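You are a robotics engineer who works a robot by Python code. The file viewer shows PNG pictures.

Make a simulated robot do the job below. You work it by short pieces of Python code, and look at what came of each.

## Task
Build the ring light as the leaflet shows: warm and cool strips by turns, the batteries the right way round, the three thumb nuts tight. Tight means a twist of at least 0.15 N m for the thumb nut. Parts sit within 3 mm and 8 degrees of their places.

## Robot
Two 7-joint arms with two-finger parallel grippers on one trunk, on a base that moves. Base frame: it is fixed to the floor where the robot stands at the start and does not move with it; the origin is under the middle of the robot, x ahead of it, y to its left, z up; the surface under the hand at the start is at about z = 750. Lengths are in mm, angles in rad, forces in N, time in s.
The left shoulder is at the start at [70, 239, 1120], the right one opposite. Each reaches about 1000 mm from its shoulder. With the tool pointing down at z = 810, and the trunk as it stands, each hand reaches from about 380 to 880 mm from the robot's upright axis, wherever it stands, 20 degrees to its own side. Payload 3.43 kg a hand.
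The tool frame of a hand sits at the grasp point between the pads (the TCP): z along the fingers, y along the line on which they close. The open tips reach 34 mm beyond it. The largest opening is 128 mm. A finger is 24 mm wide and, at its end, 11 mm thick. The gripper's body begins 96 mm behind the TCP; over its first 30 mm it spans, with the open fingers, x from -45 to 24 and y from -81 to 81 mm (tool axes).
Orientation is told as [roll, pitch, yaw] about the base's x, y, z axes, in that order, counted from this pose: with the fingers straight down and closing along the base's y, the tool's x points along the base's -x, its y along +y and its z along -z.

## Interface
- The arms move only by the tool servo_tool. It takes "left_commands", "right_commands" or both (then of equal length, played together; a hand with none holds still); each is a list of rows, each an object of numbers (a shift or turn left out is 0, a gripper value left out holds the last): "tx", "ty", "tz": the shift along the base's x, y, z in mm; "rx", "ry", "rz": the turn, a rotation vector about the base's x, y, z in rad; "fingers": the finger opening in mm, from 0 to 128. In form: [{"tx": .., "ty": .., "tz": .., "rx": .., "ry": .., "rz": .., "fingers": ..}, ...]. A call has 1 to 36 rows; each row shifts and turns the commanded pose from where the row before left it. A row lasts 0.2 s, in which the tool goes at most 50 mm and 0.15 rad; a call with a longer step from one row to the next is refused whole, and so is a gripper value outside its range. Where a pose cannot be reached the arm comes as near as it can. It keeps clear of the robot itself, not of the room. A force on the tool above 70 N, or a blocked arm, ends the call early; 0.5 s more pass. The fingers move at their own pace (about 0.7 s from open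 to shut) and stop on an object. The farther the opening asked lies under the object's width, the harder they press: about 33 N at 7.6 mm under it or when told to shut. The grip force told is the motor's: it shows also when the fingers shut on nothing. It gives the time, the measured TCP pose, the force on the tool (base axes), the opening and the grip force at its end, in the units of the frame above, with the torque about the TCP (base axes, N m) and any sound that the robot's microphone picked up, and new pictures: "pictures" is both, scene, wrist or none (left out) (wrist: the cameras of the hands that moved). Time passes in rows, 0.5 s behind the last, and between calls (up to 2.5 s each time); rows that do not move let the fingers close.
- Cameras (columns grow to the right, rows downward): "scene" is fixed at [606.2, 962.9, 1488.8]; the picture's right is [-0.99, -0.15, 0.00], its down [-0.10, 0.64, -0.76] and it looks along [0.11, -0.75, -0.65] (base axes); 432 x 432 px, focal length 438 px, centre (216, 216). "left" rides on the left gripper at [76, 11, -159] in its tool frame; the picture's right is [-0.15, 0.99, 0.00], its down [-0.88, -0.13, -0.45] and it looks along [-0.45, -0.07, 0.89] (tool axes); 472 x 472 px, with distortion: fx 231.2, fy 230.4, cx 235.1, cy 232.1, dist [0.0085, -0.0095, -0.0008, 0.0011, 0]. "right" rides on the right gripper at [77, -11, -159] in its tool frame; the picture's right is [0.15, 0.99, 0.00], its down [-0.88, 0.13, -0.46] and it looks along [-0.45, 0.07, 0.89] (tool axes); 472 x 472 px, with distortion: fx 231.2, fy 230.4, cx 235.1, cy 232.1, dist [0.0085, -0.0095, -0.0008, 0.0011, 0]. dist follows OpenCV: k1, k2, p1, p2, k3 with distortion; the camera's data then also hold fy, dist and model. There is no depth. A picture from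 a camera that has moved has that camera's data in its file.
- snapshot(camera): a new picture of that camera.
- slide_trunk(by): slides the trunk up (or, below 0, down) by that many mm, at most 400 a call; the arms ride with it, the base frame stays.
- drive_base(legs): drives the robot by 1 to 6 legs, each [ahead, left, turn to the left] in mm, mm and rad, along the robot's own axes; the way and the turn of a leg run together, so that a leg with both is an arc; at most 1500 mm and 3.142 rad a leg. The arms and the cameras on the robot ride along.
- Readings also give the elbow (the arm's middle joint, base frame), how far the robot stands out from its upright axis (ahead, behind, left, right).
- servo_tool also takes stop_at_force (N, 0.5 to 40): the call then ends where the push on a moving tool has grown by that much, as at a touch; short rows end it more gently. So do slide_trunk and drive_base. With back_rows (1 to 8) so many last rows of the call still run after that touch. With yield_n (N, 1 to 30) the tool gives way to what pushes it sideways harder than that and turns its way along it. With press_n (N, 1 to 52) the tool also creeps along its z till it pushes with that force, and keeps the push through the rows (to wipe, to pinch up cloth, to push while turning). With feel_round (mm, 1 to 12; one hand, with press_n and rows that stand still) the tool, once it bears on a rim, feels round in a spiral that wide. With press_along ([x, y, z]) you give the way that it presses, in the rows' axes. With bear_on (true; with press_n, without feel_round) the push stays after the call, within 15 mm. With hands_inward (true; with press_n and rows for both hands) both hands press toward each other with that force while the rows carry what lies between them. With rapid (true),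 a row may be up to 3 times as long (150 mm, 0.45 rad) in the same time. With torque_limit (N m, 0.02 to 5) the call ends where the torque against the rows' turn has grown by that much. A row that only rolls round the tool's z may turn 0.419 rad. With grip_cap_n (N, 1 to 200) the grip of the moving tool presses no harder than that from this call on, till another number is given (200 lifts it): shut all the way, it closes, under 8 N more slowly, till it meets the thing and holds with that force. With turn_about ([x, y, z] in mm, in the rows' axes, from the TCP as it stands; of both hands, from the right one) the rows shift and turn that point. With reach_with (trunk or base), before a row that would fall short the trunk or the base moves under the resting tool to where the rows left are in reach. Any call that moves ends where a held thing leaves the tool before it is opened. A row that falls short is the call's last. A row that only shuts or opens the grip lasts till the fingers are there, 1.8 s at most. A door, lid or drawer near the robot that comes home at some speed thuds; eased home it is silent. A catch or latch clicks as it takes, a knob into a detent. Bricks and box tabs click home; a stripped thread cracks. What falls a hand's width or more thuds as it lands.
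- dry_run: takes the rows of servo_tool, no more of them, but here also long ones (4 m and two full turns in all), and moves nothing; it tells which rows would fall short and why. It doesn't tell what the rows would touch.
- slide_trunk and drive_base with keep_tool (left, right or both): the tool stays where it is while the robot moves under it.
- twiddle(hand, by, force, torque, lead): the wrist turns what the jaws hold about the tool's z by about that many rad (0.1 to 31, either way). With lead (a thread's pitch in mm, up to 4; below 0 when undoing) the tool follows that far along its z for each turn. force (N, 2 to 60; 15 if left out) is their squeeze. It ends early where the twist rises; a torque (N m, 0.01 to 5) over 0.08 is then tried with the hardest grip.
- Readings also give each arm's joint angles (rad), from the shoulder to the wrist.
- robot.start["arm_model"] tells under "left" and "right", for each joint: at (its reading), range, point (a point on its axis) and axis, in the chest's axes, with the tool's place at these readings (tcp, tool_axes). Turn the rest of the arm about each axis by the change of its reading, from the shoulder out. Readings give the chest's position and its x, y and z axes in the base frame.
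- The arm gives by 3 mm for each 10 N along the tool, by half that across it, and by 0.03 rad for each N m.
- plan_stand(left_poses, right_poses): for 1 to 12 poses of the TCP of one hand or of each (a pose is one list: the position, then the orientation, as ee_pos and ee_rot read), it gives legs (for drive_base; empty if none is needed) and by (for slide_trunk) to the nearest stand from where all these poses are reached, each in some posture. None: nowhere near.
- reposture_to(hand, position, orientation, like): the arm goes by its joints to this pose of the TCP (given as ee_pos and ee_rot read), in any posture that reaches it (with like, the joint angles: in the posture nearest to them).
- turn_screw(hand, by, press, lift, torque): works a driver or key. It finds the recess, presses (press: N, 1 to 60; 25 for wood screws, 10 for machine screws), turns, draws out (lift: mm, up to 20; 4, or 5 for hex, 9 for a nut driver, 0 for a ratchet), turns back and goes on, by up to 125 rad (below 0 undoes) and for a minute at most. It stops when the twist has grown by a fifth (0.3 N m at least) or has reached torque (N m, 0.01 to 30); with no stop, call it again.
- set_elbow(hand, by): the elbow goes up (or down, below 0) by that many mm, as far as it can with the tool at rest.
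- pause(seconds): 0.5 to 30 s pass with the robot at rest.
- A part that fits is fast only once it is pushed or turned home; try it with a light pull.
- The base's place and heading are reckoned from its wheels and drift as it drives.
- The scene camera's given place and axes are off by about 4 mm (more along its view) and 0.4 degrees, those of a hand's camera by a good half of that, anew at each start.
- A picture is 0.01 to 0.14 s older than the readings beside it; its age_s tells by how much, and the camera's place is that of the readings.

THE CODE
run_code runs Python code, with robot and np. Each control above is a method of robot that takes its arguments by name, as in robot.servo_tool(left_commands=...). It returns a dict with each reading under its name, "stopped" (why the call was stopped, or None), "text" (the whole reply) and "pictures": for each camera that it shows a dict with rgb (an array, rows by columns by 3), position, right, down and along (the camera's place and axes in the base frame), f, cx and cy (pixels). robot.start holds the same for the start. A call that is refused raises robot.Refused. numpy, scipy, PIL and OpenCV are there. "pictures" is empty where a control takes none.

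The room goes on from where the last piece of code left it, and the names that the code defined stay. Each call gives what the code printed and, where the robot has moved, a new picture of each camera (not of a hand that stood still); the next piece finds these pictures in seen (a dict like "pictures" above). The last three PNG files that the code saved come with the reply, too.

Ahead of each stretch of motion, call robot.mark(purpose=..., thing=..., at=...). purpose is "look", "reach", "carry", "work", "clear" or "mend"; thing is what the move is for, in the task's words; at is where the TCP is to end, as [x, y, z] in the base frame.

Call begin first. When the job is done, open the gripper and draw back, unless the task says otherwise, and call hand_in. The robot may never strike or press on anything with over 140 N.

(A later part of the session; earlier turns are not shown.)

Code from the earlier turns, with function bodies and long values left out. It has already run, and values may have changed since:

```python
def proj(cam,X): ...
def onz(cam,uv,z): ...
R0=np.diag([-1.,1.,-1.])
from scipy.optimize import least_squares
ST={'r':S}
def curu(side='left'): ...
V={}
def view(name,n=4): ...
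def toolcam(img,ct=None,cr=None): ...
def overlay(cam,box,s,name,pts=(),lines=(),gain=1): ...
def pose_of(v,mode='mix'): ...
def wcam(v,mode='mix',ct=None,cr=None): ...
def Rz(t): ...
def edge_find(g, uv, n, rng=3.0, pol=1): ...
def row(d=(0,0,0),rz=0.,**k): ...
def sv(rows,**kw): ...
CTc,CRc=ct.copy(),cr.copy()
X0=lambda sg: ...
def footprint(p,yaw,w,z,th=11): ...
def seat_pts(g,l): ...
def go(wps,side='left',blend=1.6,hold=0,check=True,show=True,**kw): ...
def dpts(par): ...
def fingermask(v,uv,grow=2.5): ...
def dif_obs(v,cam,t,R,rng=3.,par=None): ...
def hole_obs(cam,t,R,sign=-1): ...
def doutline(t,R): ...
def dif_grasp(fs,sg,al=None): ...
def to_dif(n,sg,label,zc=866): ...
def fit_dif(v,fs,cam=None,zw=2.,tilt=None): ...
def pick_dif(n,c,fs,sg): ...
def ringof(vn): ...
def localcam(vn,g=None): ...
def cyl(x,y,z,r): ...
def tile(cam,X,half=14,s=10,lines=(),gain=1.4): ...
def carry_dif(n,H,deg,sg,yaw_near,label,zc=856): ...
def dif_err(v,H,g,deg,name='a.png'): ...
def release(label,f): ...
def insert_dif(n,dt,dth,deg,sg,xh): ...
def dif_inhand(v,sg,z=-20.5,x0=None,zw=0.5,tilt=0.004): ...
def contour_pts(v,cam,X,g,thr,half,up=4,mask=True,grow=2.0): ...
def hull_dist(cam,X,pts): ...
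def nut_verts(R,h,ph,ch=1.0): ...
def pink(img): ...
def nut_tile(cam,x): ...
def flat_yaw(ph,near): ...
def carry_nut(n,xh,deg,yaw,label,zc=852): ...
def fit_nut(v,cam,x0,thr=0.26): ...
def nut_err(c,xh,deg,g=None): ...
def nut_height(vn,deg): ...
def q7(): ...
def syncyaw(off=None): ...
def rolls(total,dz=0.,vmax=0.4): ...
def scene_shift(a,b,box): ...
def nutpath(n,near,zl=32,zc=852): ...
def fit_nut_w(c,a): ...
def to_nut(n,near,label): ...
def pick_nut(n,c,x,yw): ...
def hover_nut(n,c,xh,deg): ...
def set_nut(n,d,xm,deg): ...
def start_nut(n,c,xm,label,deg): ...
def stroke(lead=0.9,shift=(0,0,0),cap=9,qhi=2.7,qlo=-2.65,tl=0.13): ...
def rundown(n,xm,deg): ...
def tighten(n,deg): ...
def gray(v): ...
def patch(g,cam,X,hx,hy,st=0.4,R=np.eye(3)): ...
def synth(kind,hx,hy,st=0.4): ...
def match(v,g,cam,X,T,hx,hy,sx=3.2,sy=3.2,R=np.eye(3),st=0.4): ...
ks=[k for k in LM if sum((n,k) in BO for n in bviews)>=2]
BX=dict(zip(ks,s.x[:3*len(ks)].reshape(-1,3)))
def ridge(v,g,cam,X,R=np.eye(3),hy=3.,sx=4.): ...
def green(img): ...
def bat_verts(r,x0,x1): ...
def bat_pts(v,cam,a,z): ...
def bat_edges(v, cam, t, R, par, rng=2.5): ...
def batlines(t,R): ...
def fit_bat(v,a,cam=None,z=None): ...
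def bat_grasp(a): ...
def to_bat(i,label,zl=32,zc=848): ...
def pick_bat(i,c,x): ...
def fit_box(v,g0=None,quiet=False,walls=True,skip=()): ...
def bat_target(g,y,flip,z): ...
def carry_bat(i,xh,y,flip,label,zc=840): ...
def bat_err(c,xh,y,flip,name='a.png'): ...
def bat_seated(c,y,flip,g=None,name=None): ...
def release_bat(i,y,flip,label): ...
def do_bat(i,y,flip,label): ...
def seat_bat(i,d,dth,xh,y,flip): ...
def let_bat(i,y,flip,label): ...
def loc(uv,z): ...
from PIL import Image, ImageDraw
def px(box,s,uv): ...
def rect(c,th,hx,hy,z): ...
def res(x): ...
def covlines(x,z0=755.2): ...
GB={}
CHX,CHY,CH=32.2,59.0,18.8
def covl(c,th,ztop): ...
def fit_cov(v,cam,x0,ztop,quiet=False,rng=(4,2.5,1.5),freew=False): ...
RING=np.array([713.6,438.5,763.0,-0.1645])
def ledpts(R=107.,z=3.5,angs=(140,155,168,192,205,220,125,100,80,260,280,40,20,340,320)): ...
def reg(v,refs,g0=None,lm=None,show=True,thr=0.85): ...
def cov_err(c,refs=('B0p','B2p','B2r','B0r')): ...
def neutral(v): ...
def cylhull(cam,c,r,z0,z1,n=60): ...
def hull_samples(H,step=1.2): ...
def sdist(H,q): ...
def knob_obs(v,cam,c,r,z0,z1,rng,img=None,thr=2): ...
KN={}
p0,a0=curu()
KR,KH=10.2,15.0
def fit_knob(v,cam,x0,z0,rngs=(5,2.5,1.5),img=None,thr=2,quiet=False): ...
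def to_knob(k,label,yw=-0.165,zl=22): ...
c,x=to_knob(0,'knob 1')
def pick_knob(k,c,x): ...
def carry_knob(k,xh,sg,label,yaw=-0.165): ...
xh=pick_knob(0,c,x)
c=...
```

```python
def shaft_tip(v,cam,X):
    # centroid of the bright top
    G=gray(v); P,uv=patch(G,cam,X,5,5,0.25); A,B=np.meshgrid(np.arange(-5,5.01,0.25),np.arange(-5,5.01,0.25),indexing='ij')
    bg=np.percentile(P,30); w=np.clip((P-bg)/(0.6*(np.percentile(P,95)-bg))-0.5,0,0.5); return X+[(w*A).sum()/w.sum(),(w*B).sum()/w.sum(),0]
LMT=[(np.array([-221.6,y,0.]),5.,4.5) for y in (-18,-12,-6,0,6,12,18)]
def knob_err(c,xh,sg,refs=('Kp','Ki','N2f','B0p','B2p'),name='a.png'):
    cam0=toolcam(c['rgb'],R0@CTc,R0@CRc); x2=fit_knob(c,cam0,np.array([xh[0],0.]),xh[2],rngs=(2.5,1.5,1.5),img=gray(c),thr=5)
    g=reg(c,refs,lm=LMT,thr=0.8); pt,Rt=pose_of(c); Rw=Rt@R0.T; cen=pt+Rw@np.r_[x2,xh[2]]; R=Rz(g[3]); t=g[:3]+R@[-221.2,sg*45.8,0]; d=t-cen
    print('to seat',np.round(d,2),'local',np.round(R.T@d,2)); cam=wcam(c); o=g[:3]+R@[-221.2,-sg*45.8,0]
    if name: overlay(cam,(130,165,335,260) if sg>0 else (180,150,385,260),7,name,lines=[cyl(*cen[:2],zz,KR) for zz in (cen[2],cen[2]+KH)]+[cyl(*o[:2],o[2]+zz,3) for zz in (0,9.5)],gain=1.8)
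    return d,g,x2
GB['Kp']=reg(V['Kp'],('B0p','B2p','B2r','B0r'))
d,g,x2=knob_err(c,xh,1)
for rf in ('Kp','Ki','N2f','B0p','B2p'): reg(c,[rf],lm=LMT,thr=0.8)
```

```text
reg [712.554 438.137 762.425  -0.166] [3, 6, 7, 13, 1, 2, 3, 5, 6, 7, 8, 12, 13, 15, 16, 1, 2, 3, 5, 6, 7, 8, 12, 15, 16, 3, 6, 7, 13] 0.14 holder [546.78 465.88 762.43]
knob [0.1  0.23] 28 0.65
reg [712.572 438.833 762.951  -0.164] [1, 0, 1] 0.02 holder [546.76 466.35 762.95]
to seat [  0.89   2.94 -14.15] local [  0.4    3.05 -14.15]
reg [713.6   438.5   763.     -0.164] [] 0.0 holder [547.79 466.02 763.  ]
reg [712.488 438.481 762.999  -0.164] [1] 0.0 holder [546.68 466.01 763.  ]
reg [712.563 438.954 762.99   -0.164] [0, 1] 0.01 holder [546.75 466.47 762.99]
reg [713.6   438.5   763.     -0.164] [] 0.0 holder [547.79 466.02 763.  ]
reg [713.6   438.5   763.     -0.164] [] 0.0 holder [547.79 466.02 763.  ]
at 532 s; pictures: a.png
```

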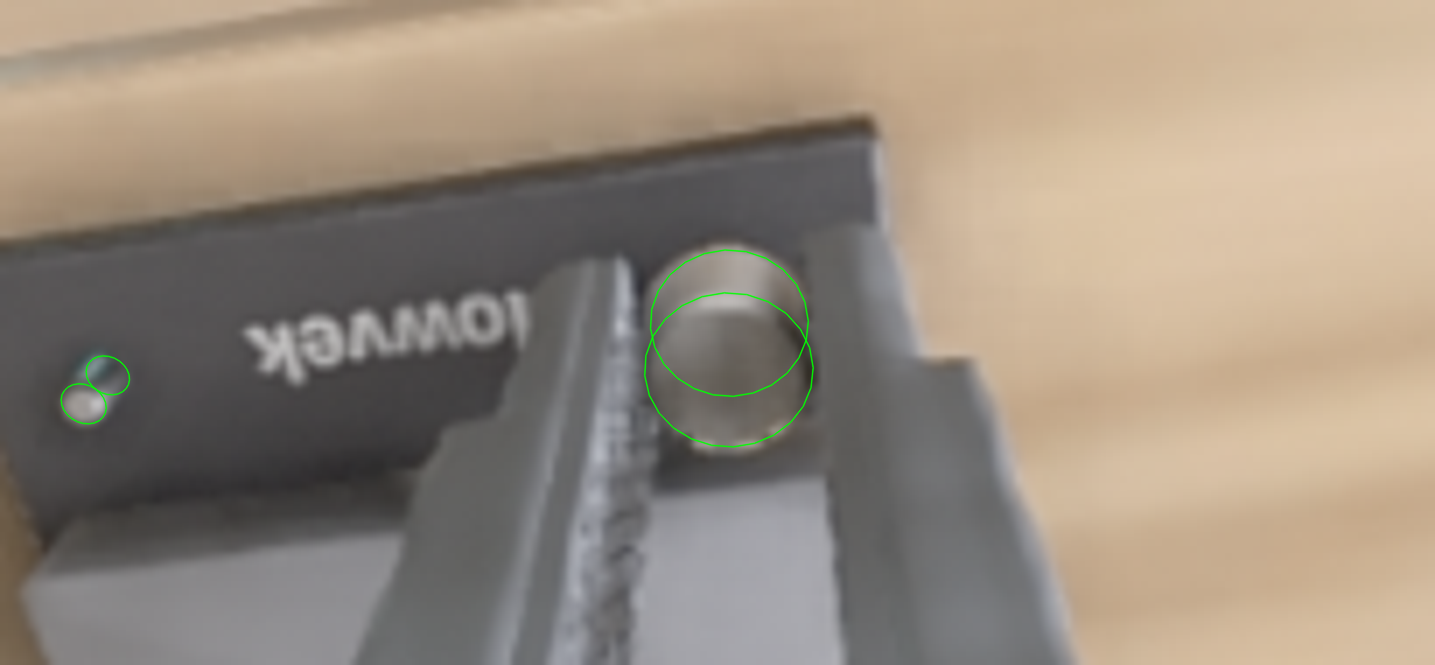

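```python
def box_edges(v,g):
    cam=localcam(v,g); G=gray(V[v]); out=[]
    for ax,val,ts in ((1,64,np.arange(-240,-205,3.)),(1,-64,np.arange(-240,-205,3.)),(0,-244,np.arange(-56,57,6.))):
        z=0. if (ax==1 and abs(cam['position'][1])<64) or (ax==0 and cam['position'][0]>-244) or (ax==1 and cam['position'][1]*val<0) else -10.
        P=np.zeros((len(ts),3)); P[:,ax]=val; P[:,1-ax]=ts; P[:,2]=z; N=np.zeros(3); N[ax]=np.sign(val); T=np.zeros(3); T[1-ax]=1
        uv=proj(cam,P); tt=proj(cam,P+T)-uv; n=np.c_[tt[:,1],-tt[:,0]]; n/=np.linalg.norm(n,axis=1)[:,None]; n*=np.sign(((proj(cam,P+N)-uv)*n).sum(1))[:,None]
        ok=fingermask(V[v],uv,4)
        if not ok.any(): out.append(None); continue
        off,st=edge_find(G,uv[ok],n[ok],6,1); q=[onz(cam,u,z)[ax] for u,s in zip(uv[ok]+off[:,None]*n[ok],st) if s>6]
        out.append((z,len(q),round(float(np.median(q)),2) if q else None))
    return out
GB['O0p']=g
for n in ['O0p','Kp','Ki','B0p','B2p','B1p','B1r','B3p','N2f']: print(n,box_edges(n,GB[n]))
```

```text
O0p [(0.0, 3, 64.16), (0.0, 8, -65.31), (-10.0, 19, -239.75)]
Kp [(-10.0, 12, 65.93), None, (0.0, 18, -238.93)]
Ki [(-10.0, 12, 65.91), None, (0.0, 19, -238.9)]
B0p [(-10.0, 12, 65.79), None, (0.0, 5, -238.85)]
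B2p [(-10.0, 12, 65.86), None, (0.0, 14, -238.88)]
B1p [None, (0.0, 3, -66.04), (0.0, 16, -239.19)]
B1r [None, (-10.0, 3, -66.05), (0.0, 9, -239.23)]
B3p [None, (-10.0, 4, -65.62), (0.0, 10, -239.23)]
N2f [(0.0, 2, 63.65), (-10.0, 12, -66.17), (0.0, 0, None)]
at 532 s; pictures: none, as the robot has not moved
```

```python
xh=np.r_[x2,xh[2]]
r=sv([row([d[0]*0.5,d[1]*0.5,-1.0]),row([d[0]*0.4,d[1]*0.4,-1.2]),row()])
c=view('O0q',10); d,g,x2=knob_err(c,xh,1)
if np.linalg.norm(d[:2])<1.3:
    f=0.8 if np.linalg.norm(d[:2])>0.4 else 0
    r=sv([row([d[0]*f,d[1]*f,-0.5]),row([0,0,-0.8])]+[row([0,0,-1.3])]*int(np.ceil((-d[2]+0.5)/1.3)),stop_at_force=6)
    c=view('O0i',10); d,g,x2=knob_err(c,xh,1)
```

```text
t 532.8 stop None pos [501.8, 521.4, 810.4] rot [0.001, -0.001, -0.165] F [-1.2, -1.2, -0.3] M [0.02, 0.0, 0.0] w 20.7 gf 12.8
   q [1.098, 1.724, -1.375, 2.068, 1.499, -1.293, 0.368] chest [49.2, 5.5, 1120.2] base [47.1, 7.1, -0.172]
    left joints allow a turn about the tool's z of : [3.316, -2.618]
knob [0.07 0.35] 28 0.66
reg [712.989 439.766 762.852  -0.164] [2, 1, 2, 0, 1, 2, 2] 0.06 holder [547.15 467.15 762.85]
to seat [  0.55  -0.6  -12.5 ] local [  0.64  -0.51 -12.5 ]
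t 536.4 stop stopped in row 13 (left hand): the force on the tool changed by as much as was asked; the commanded pose now lies on the row's line, as far along as the tool got pos [501.8, 519.5, 798.6] rot [0.001, -0.001, -0.166] F [-0.6, -0.5, -0.1] M [0.01, -0.05, -0.05] w 20.7 gf 12.9
   q [1.079, 1.714, -1.389, 2.059, 1.482, -1.264, 0.372] chest [49.2, 5.5, 1120.1] base [47.1, 7.1, -0.172]
    left joints allow a turn about the tool's z of : [3.316, -2.618]
    heard : snap
    stopped in row 13 (left hand) : the force on the tool changed by as much as was asked; the commanded pose now lies on the row's line, as far along as the tool got
knob [0.18 0.35] 28 0.44
reg [712.547 439.12  762.819  -0.163] [2, 1, 2, 0, 1, 2, 2] 0.08 holder [546.7  466.41 762.82]
to seat [-0.92 -0.46  0.45] local [-0.83 -0.6   0.45]
at 536 s; pictures: scene, left, a.png
```

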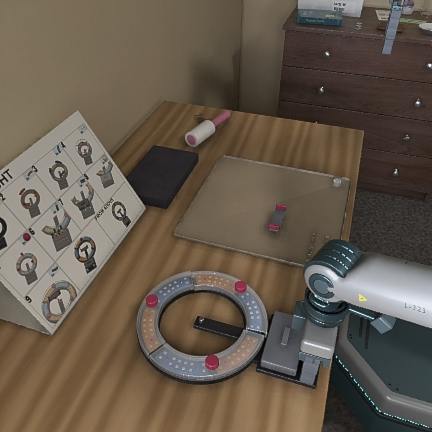

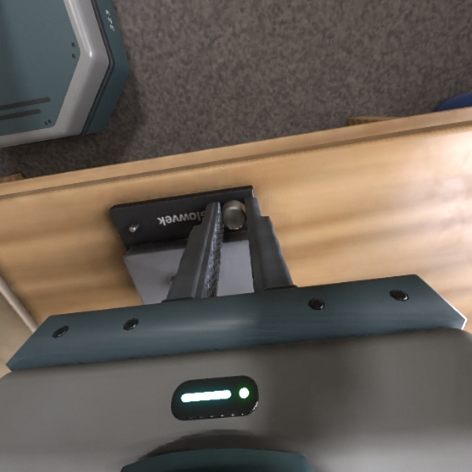

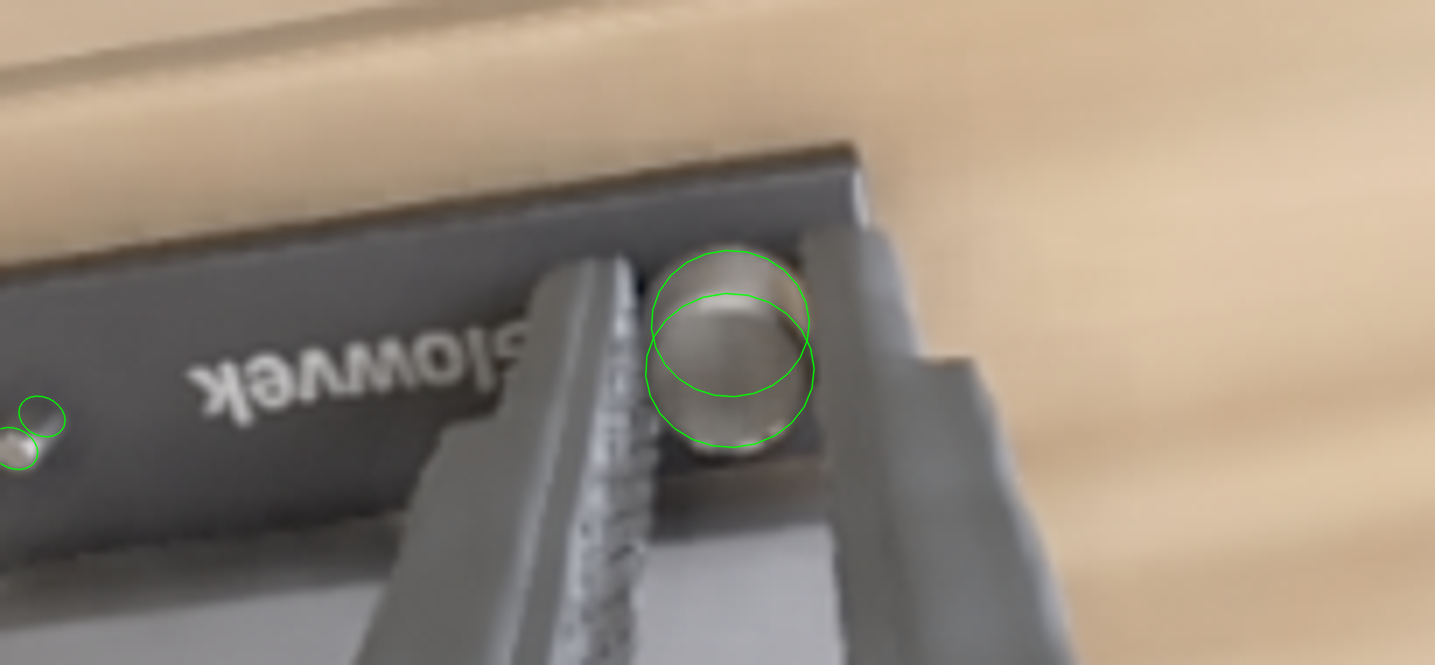

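```python
GB['O0i']=g
release('knob 1',30.)
c=view('O0r',8); g=reg(c,('Kp','Ki','N2f','B0p','B2p'),lm=LMT,thr=0.8); t=g[:3]+Rz(g[3])@[-221.2,45.8,0]
overlay(wcam(c),(130,165,335,260),7,'b.png',lines=[cyl(*t[:2],t[2]+zz,KR) for zz in (0,KH)],gain=1.8)
c,x=to_knob(1,'knob 2',zl=26)
```

```text
t 536.9 stop None pos [501.6, 519.7, 798.7] rot [0.001, -0.001, -0.166] F [-0.1, -0.8, -0.4] M [-0.01, 0.02, 0.01] w 29.7 gf 0.1
   q [1.079, 1.714, -1.389, 2.058, 1.482, -1.264, 0.372] chest [49.2, 5.5, 1120.2] base [47.1, 7.1, -0.172]
    left_mean force : [0.36, 0.02, 0.15]
    right_mean force : [-0.11, 0.05, 0.11]
    left joints allow a turn about the tool's z of : [3.316, -2.618]
reg [712.639 439.025 762.934  -0.164] [1, 0, 1] 0.03 holder [546.82 466.53 762.93]
DRY: left hand would fall short: row 10 (row 10: joint 4 at its end (1 is at the shoulder); short by 23.0 mm and 0.0 rad; another posture of the arm reaches the last pose; with reach_with the robot looks for a place from which the rows are in reach)
Traceback (most recent call last):
  File "code124", line 5, in <module>
    c,x=to_knob(1,'knob 2',zl=26)
        ~~~~~~~^^^^^^^^^^^^^^^^^^
  File "code119", line 12, in to_knob
    r=go([dict(p=p0+[0,0,zl],v=20),dict(p=np.r_[(p0+10*dd)[:2],max(850,p0[2]+zl+4)]),dict(p=np.r_[g-8*dd[:2],846],a=[0,0,yw],f=31.),dict(p=np.r_[g,832],v=30),dict(p=np.r_[g,814],v=20)],blend=1.8,hold=1)
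  File "code44", line 10, in go
    print('DRY:',t); raise RuntimeError('dry run')
                     ^^^^^^^^^^^^^^^^^^^^^^^^^^^^^
RuntimeError: dry run
at 537 s; pictures: scene, left, b.png
```

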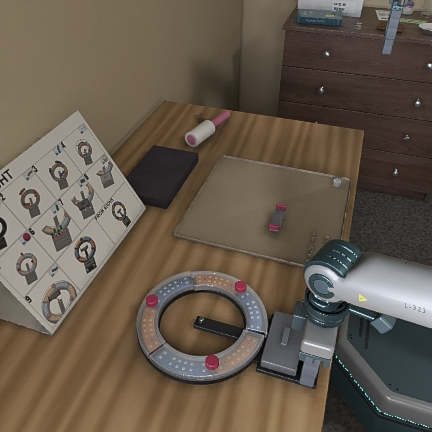

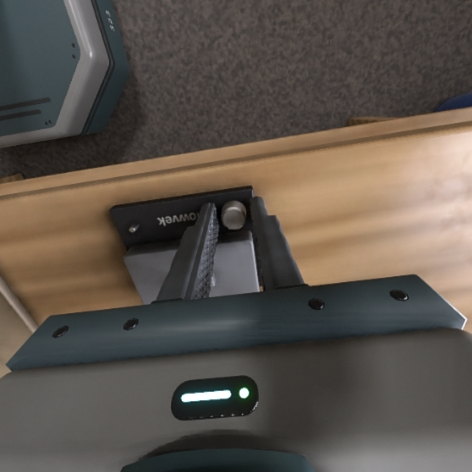

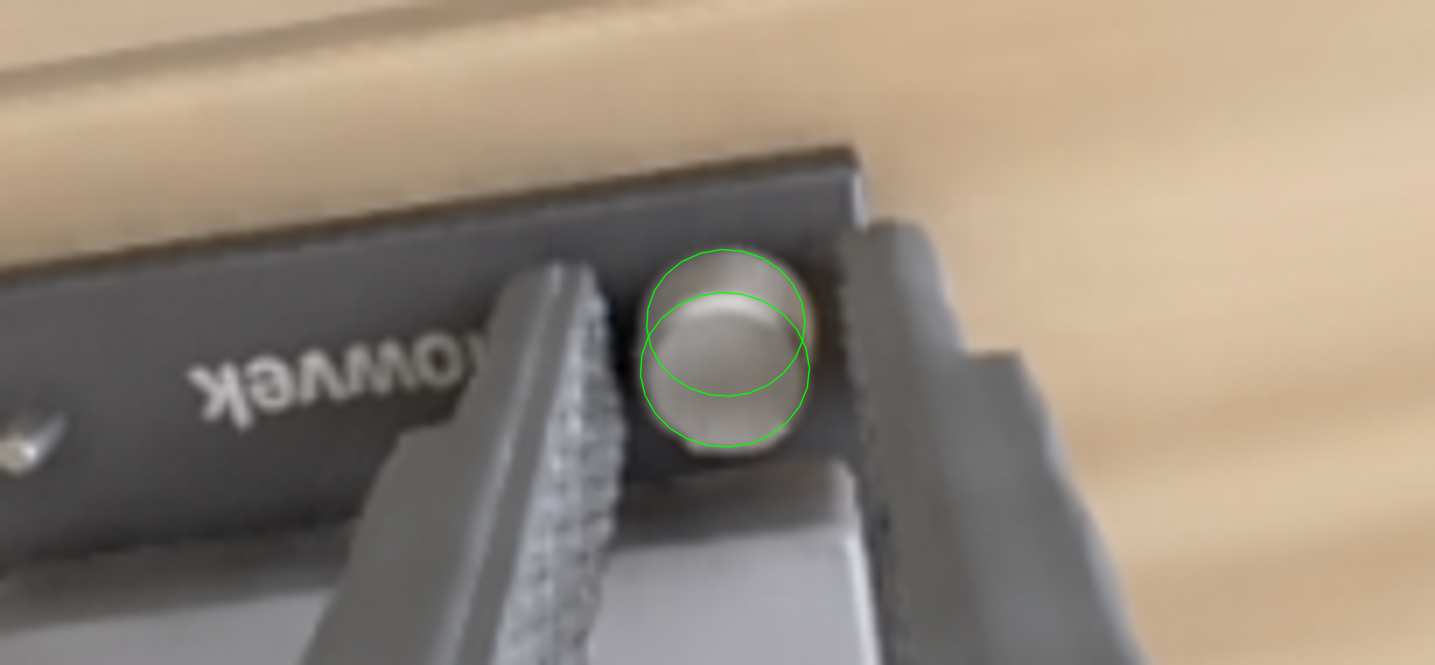

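```python
g2=KN[1][:2]; p0,a0=curu(); yw=-0.165
robot.mark(purpose='reach',thing='knob 2',at=[float(g2[0]),float(g2[1]),791.])
r=go([dict(p=p0+[0,0,26],v=20),dict(p=np.r_[p0[0],p0[1]-10,846]),dict(p=[505,300,846],f=31.),dict(p=[492,160,844]),dict(p=[462,30,842]),dict(p=np.r_[g2+[3,8],840],a=[0,0,yw]),dict(p=np.r_[g2,830],v=30),dict(p=np.r_[g2,814],v=20)],blend=1.8,hold=1)
c=view('O1h',6); x=fit_knob(c,wcam(c),g2,755.2)
overlay(wcam(c),(170,150,300,270),8,'a.png',lines=[cyl(*x,z,KR) for z in (755.2,770.2)]+footprint(x,yw,31,762),gain=1.3);
```

```text
t 541.2 stop None pos [419.2, -94.3, 812.7] rot [-0.005, -0.001, -0.162] F [0.1, 0.2, 0.4] M [0.0, 0.0, -0.01] w 31.2 gf 0.0
   q [1.318, 0.188, -1.536, 2.183, 1.353, -1.698, 1.984] chest [50.1, 3.7, 1119.1] base [47.0, 7.1, -0.172]
    left joints allow a turn about the tool's z of : [5.061, -1.047]
   rows 20 err [-0.72 -0.28 -1.3 ] [-0.005 -0.001  0.003]
knob [419.44 -94.58] 51 0.24
at 541 s; pictures: scene, left, a.png
```

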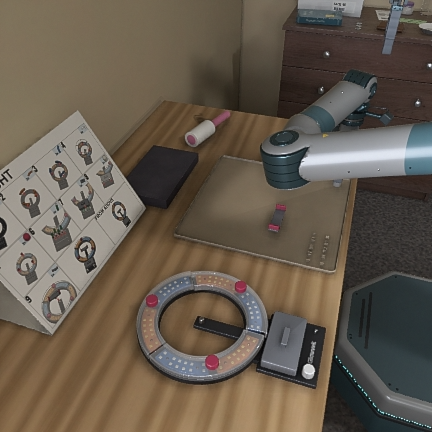

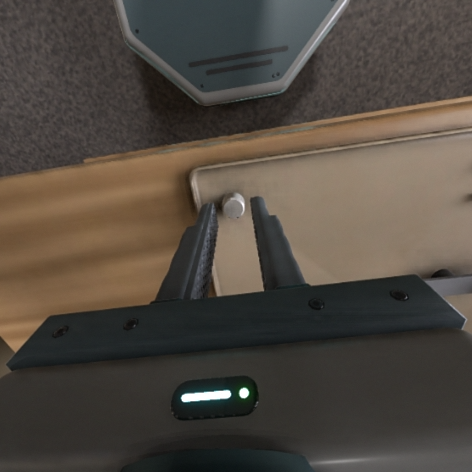

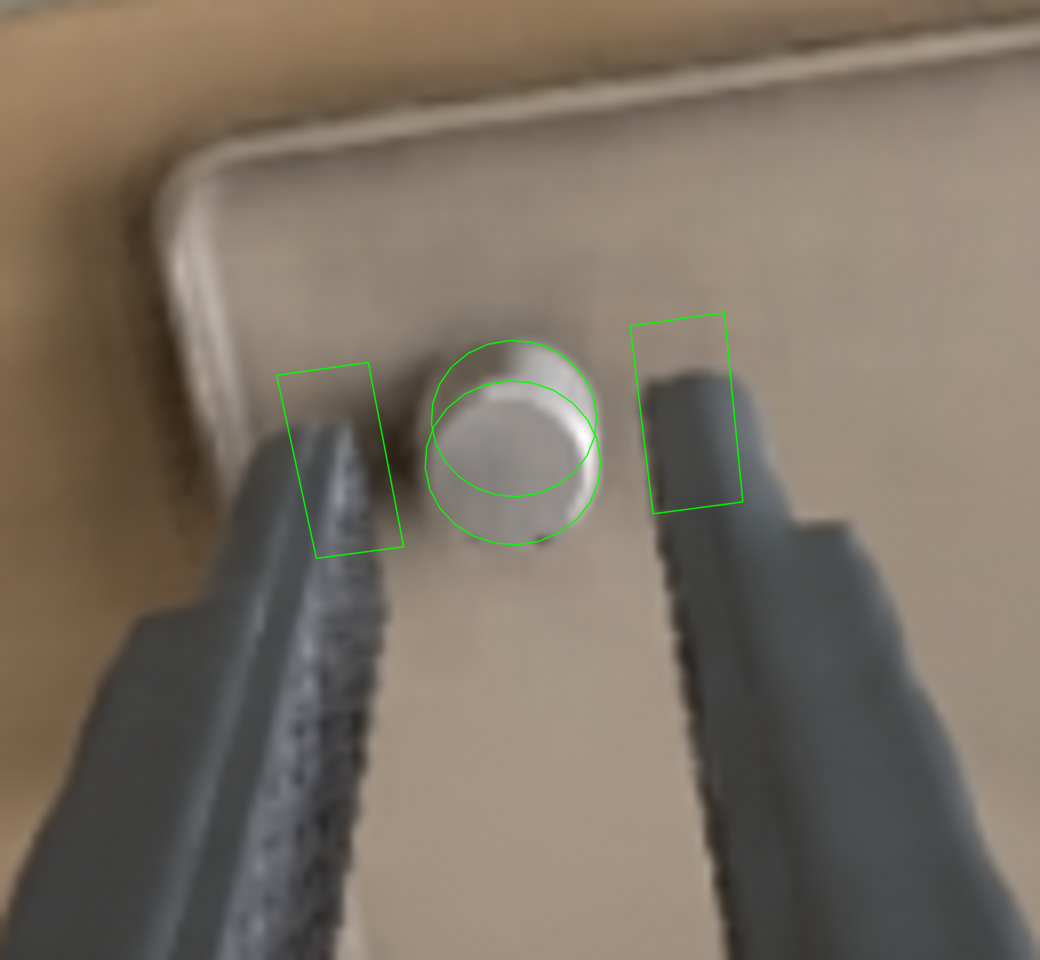

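```python
c2=view('O1h2',24)
t=[tile(wcam(V[n]),np.r_[KN[1][:2],768],half=20,s=9,gain=0.8) for n in ['O1h2','O0h','O0g','N3h']]
t2=[tile(wcam(V[n]),np.r_[KN[1][:2],768],half=20,s=9,gain=0.8) for n in ['N3g','N2g','w1g','w1b']]
Image.fromarray(np.vstack([np.hstack(t),np.hstack(t2)])).save('a.png')
```

```text
at 541 s; pictures: a.png
```

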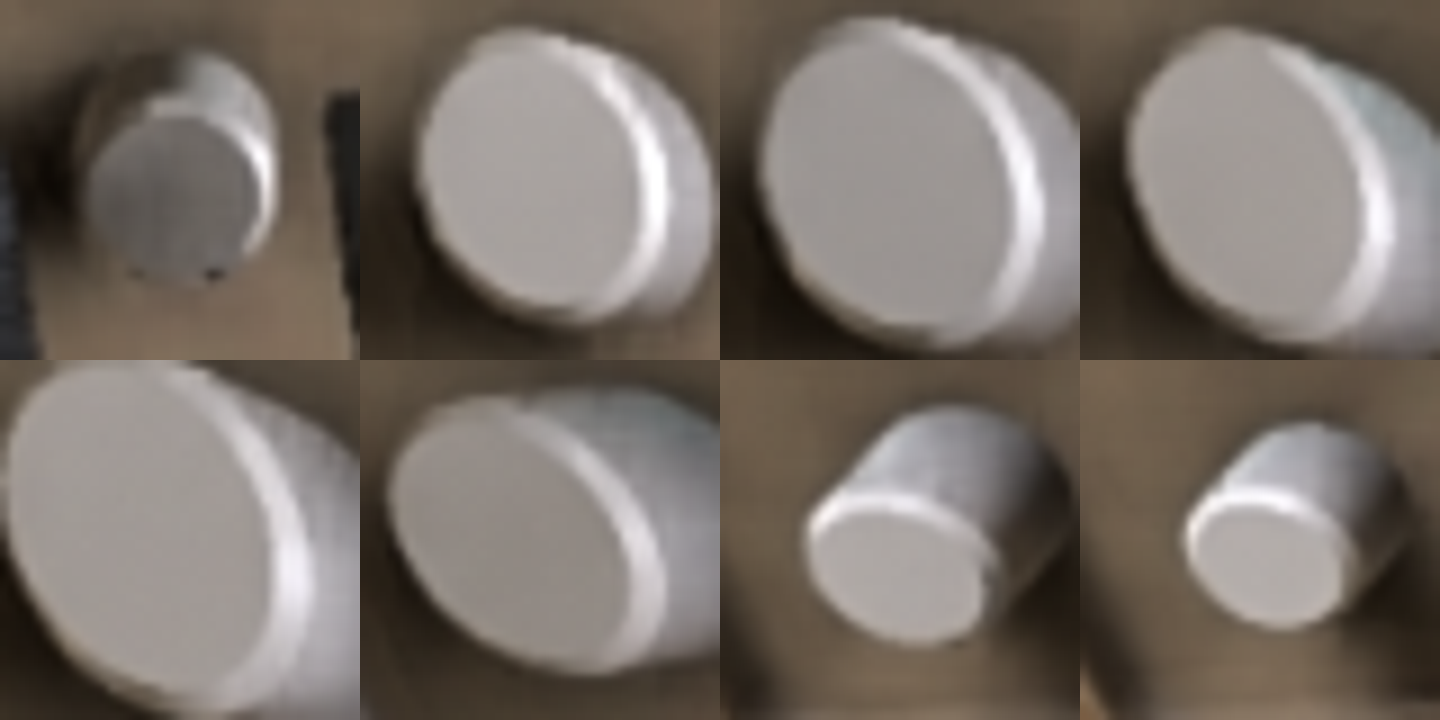

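```python
c=V['O1h']; pt,Rt=pose_of(c); d=np.r_[x,790.8]-pt; print(d)
r=sv([row([d[0]*0.6,d[1]*0.6,d[2]*0.25]),row([d[0]*0.4,d[1]*0.4,d[2]*0.33]),row([0,0,d[2]*0.28]),row([0,0,d[2]*0.14]),row(),row(fingers=0.),row(),row()],grip_cap_n=15)
c=view('O1g',8); pt,Rt=pose_of(c); xh=np.r_[(Rz(-0.165).T@(np.r_[x,0]-pt))[0],0.3,755.2-pt[2]]; print(xh)
if 17<ST['r']['left_grip_width']<22:
    RING=np.array([712.8,439.0,762.9,-0.164])
    t=RING[:3]+Rz(RING[3])@[-221.2,-45.8,0]; ps=t-Rz(-0.165)@xh; p0,a0=curu(); ph=ps+[0,0,14.]; print(ps)
    robot.mark(purpose='carry',thing='knob 2',at=[float(v) for v in ps])
    r=go([dict(p=p0+[0,0,24],v=16),dict(p=p0+[3,9,46],v=25),dict(p=[462,30,842],v=42),dict(p=[490,160,843],v=42),dict(p=[497,300,843],v=42),dict(p=np.r_[ps[:2]+[0,-8],844],a=[0,0,-0.165],v=42),dict(p=ph+[0,0,20],v=16),dict(p=ph,v=11)],blend=2.0,hold=1)
    c=view('O1p',10); d,g,x2=knob_err(c,xh,-1,refs=('Kp','Ki','N2f','B0p','B2p','O0i'))
```

```text
[ -0.4358276    0.06852945 -22.64628243]
t 543.6 stop None pos [419.4, -93.3, 790.0] rot [-0.003, 0.001, -0.164] F [0.5, -0.2, -0.5] M [-0.02, 0.03, 0.01] w 20.6 gf 13.7
   q [1.285, 0.194, -1.567, 2.166, 1.306, -1.679, 1.965] chest [50.1, 3.6, 1119.1] base [47.1, 7.1, -0.172]
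    left_mean force : [-0.27, -0.17, -0.06]
    right_mean force : [-0.03, 0.23, -0.06]
    left joints allow a turn about the tool's z of : [5.061, -1.047]
[  0.11345552   0.3        -35.94917108]
[486.92927094 429.65165073 798.84917108]
t 548.1 stop None pos [486.9, 429.1, 814.0] rot [-0.005, 0.001, -0.162] F [-0.2, -0.4, -0.5] M [-0.01, 0.01, 0.0] w 20.6 gf 13.2
   q [1.175, 1.625, -1.421, 2.269, 1.431, -1.368, 0.668] chest [49.3, 5.6, 1123.4] base [47.1, 7.1, -0.172]
    left joints allow a turn about the tool's z of : [3.665, -2.269]
   rows 21 err [-0.03 -0.55  1.15] [-0.005  0.001  0.003]
knob [-1.46 -0.34] 27 0.47
reg [712.525 439.26  763.002  -0.163] [3, 4, 5, 6, 3, 4, 5, 6, 3, 4, 5, 6, 3, 4, 5, 6] 0.05 holder [546.67 466.5  763.  ]
to seat [  1.27   0.96 -15.48] local [  1.1    1.16 -15.48]
at 548 s; pictures: scene, left, a.png
```

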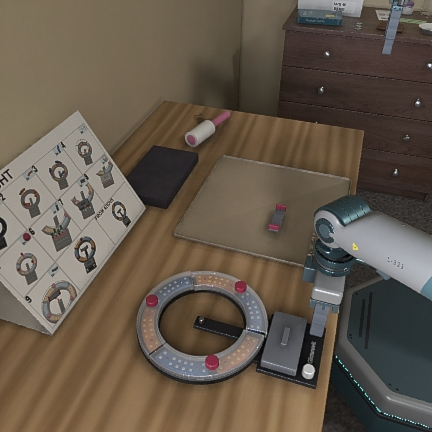

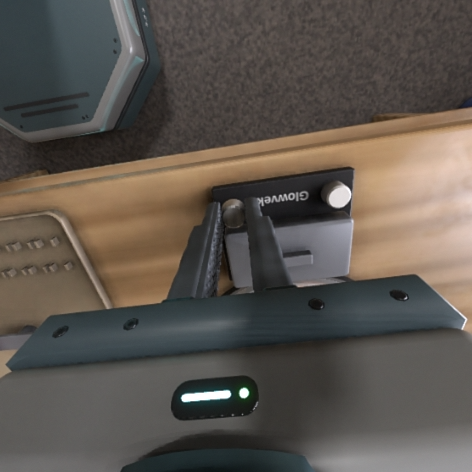

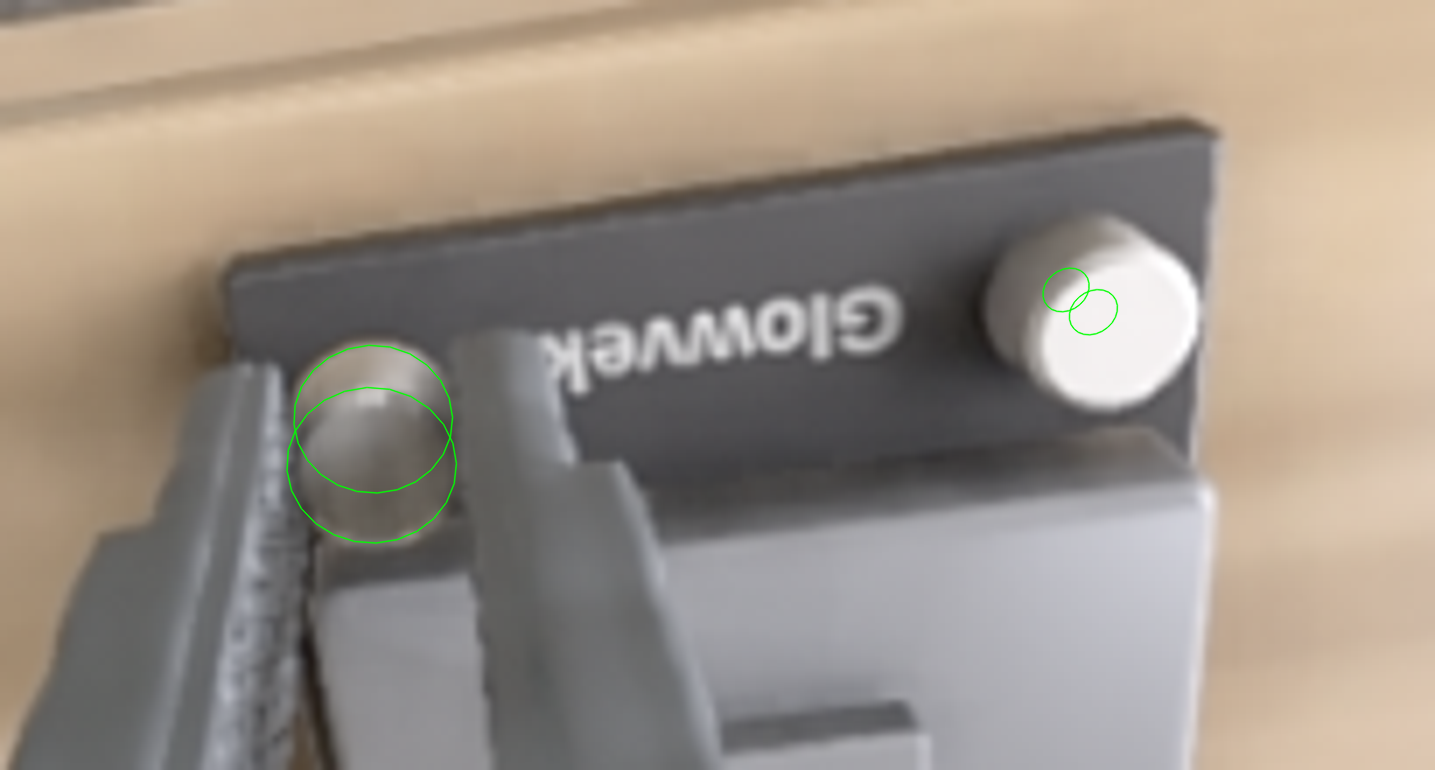

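```python
xh=np.r_[x2[0],0.1,xh[2]]; dl=Rz(g[3])@[0.85,0.6,0]
r=sv([row(dl*0.7+[0,0,-1.5]),row(dl*0.3+[0,0,-1.7])]+[row([0,0,-1.5])]*10,stop_at_force=6)
c=view('O1i',10); d,g,x2=knob_err(c,xh,-1,refs=('Kp','Ki','N2f','B0p','B2p','O0i'))
```

```text
t 551.2 stop stopped in row 12 (left hand): the force on the tool changed by as much as was asked; the commanded pose now lies on the row's line, as far along as the tool got pos [488.3, 429.8, 797.4] rot [-0.005, 0.001, -0.162] F [-0.1, 0.0, 2.4] M [0.02, 0.03, 0.0] w 20.6 gf 14.1
   q [1.147, 1.613, -1.438, 2.255, 1.398, -1.332, 0.672] chest [49.1, 5.5, 1123.3] base [47.1, 7.1, -0.172]
    left joints allow a turn about the tool's z of : [3.665, -2.269]
    heard : snap
    stopped in row 12 (left hand) : the force on the tool changed by as much as was asked; the commanded pose now lies on the row's line, as far along as the tool got
knob [-1.18 -0.12] 27 0.49
reg [711.735 438.847 763.014  -0.164] [3, 4, 5, 6, 3, 4, 5, 6, 3, 4, 5, 6, 3, 4, 5, 6] 0.06 holder [545.92 466.32 763.01]
to seat [-0.75  0.2   0.64] local [-0.78  0.07  0.64]
at 551 s; pictures: scene, left, a.png
```

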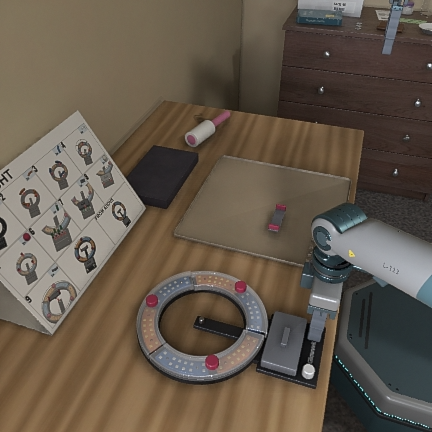

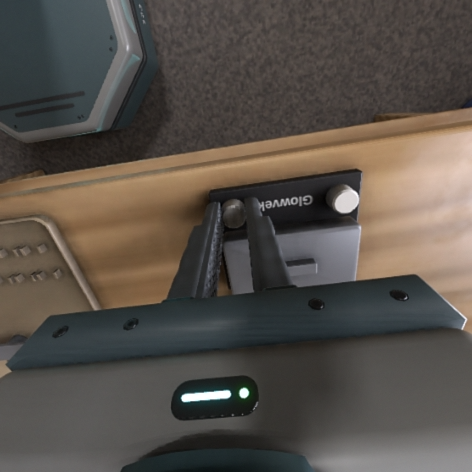

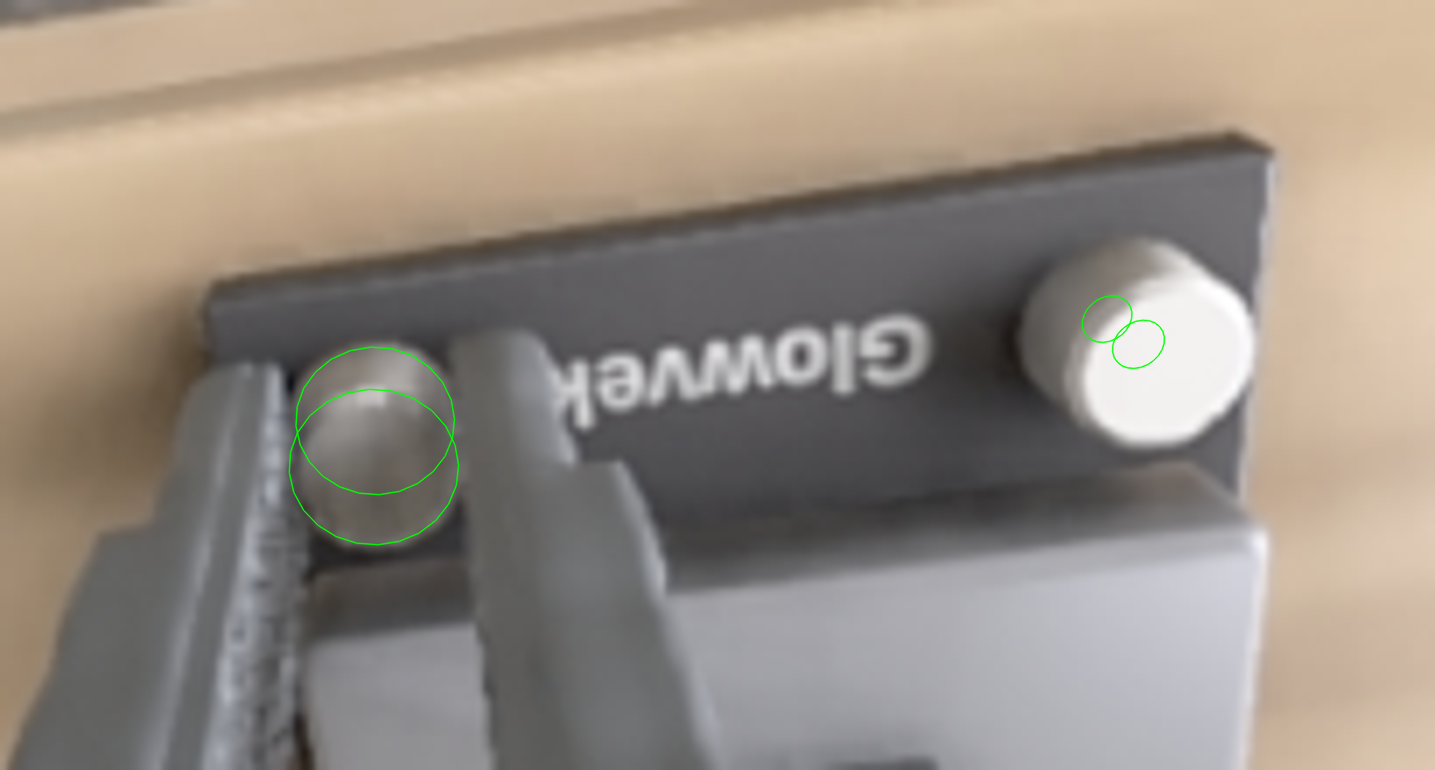

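```python
names=['Kh','B3h','N3h','O0h','N2h','O1h','B3g','C2h']
for n in names: print(n,np.round(wcam(V[n])['position']),np.round(proj(wcam(V[n]),np.array([583,104,780.]))))
t=[tile(wcam(V[n]),np.array([583,104,778.]),half=75,s=3.3,gain=1.5) for n in names[:6]]
Image.fromarray(np.vstack([np.hstack(t[:3]),np.hstack(t[3:])])).save('a.png')
im=Image.fromarray(np.clip(V['leaf']['rgb'],0,255).astype(np.uint8)); im.resize((472*3,472*3),Image.BICUBIC).save('b.png')
```

```text
Kh [478. 118. 987.] [372.  84.]
B3h [497. 219. 970.] [366. 216.]
N3h [460.   7. 976.] [342. 245.]
O0h [451. -37. 971.] [430. 214.]
N2h [434.  59. 973.] [310. 264.]
O1h [345. -69. 971.] [456. 293.]
B3g [498. 218. 951.] [380. 223.]
C2h [565. 171. 967.] [291. 183.]
at 551 s; pictures: a.png, b.png
```

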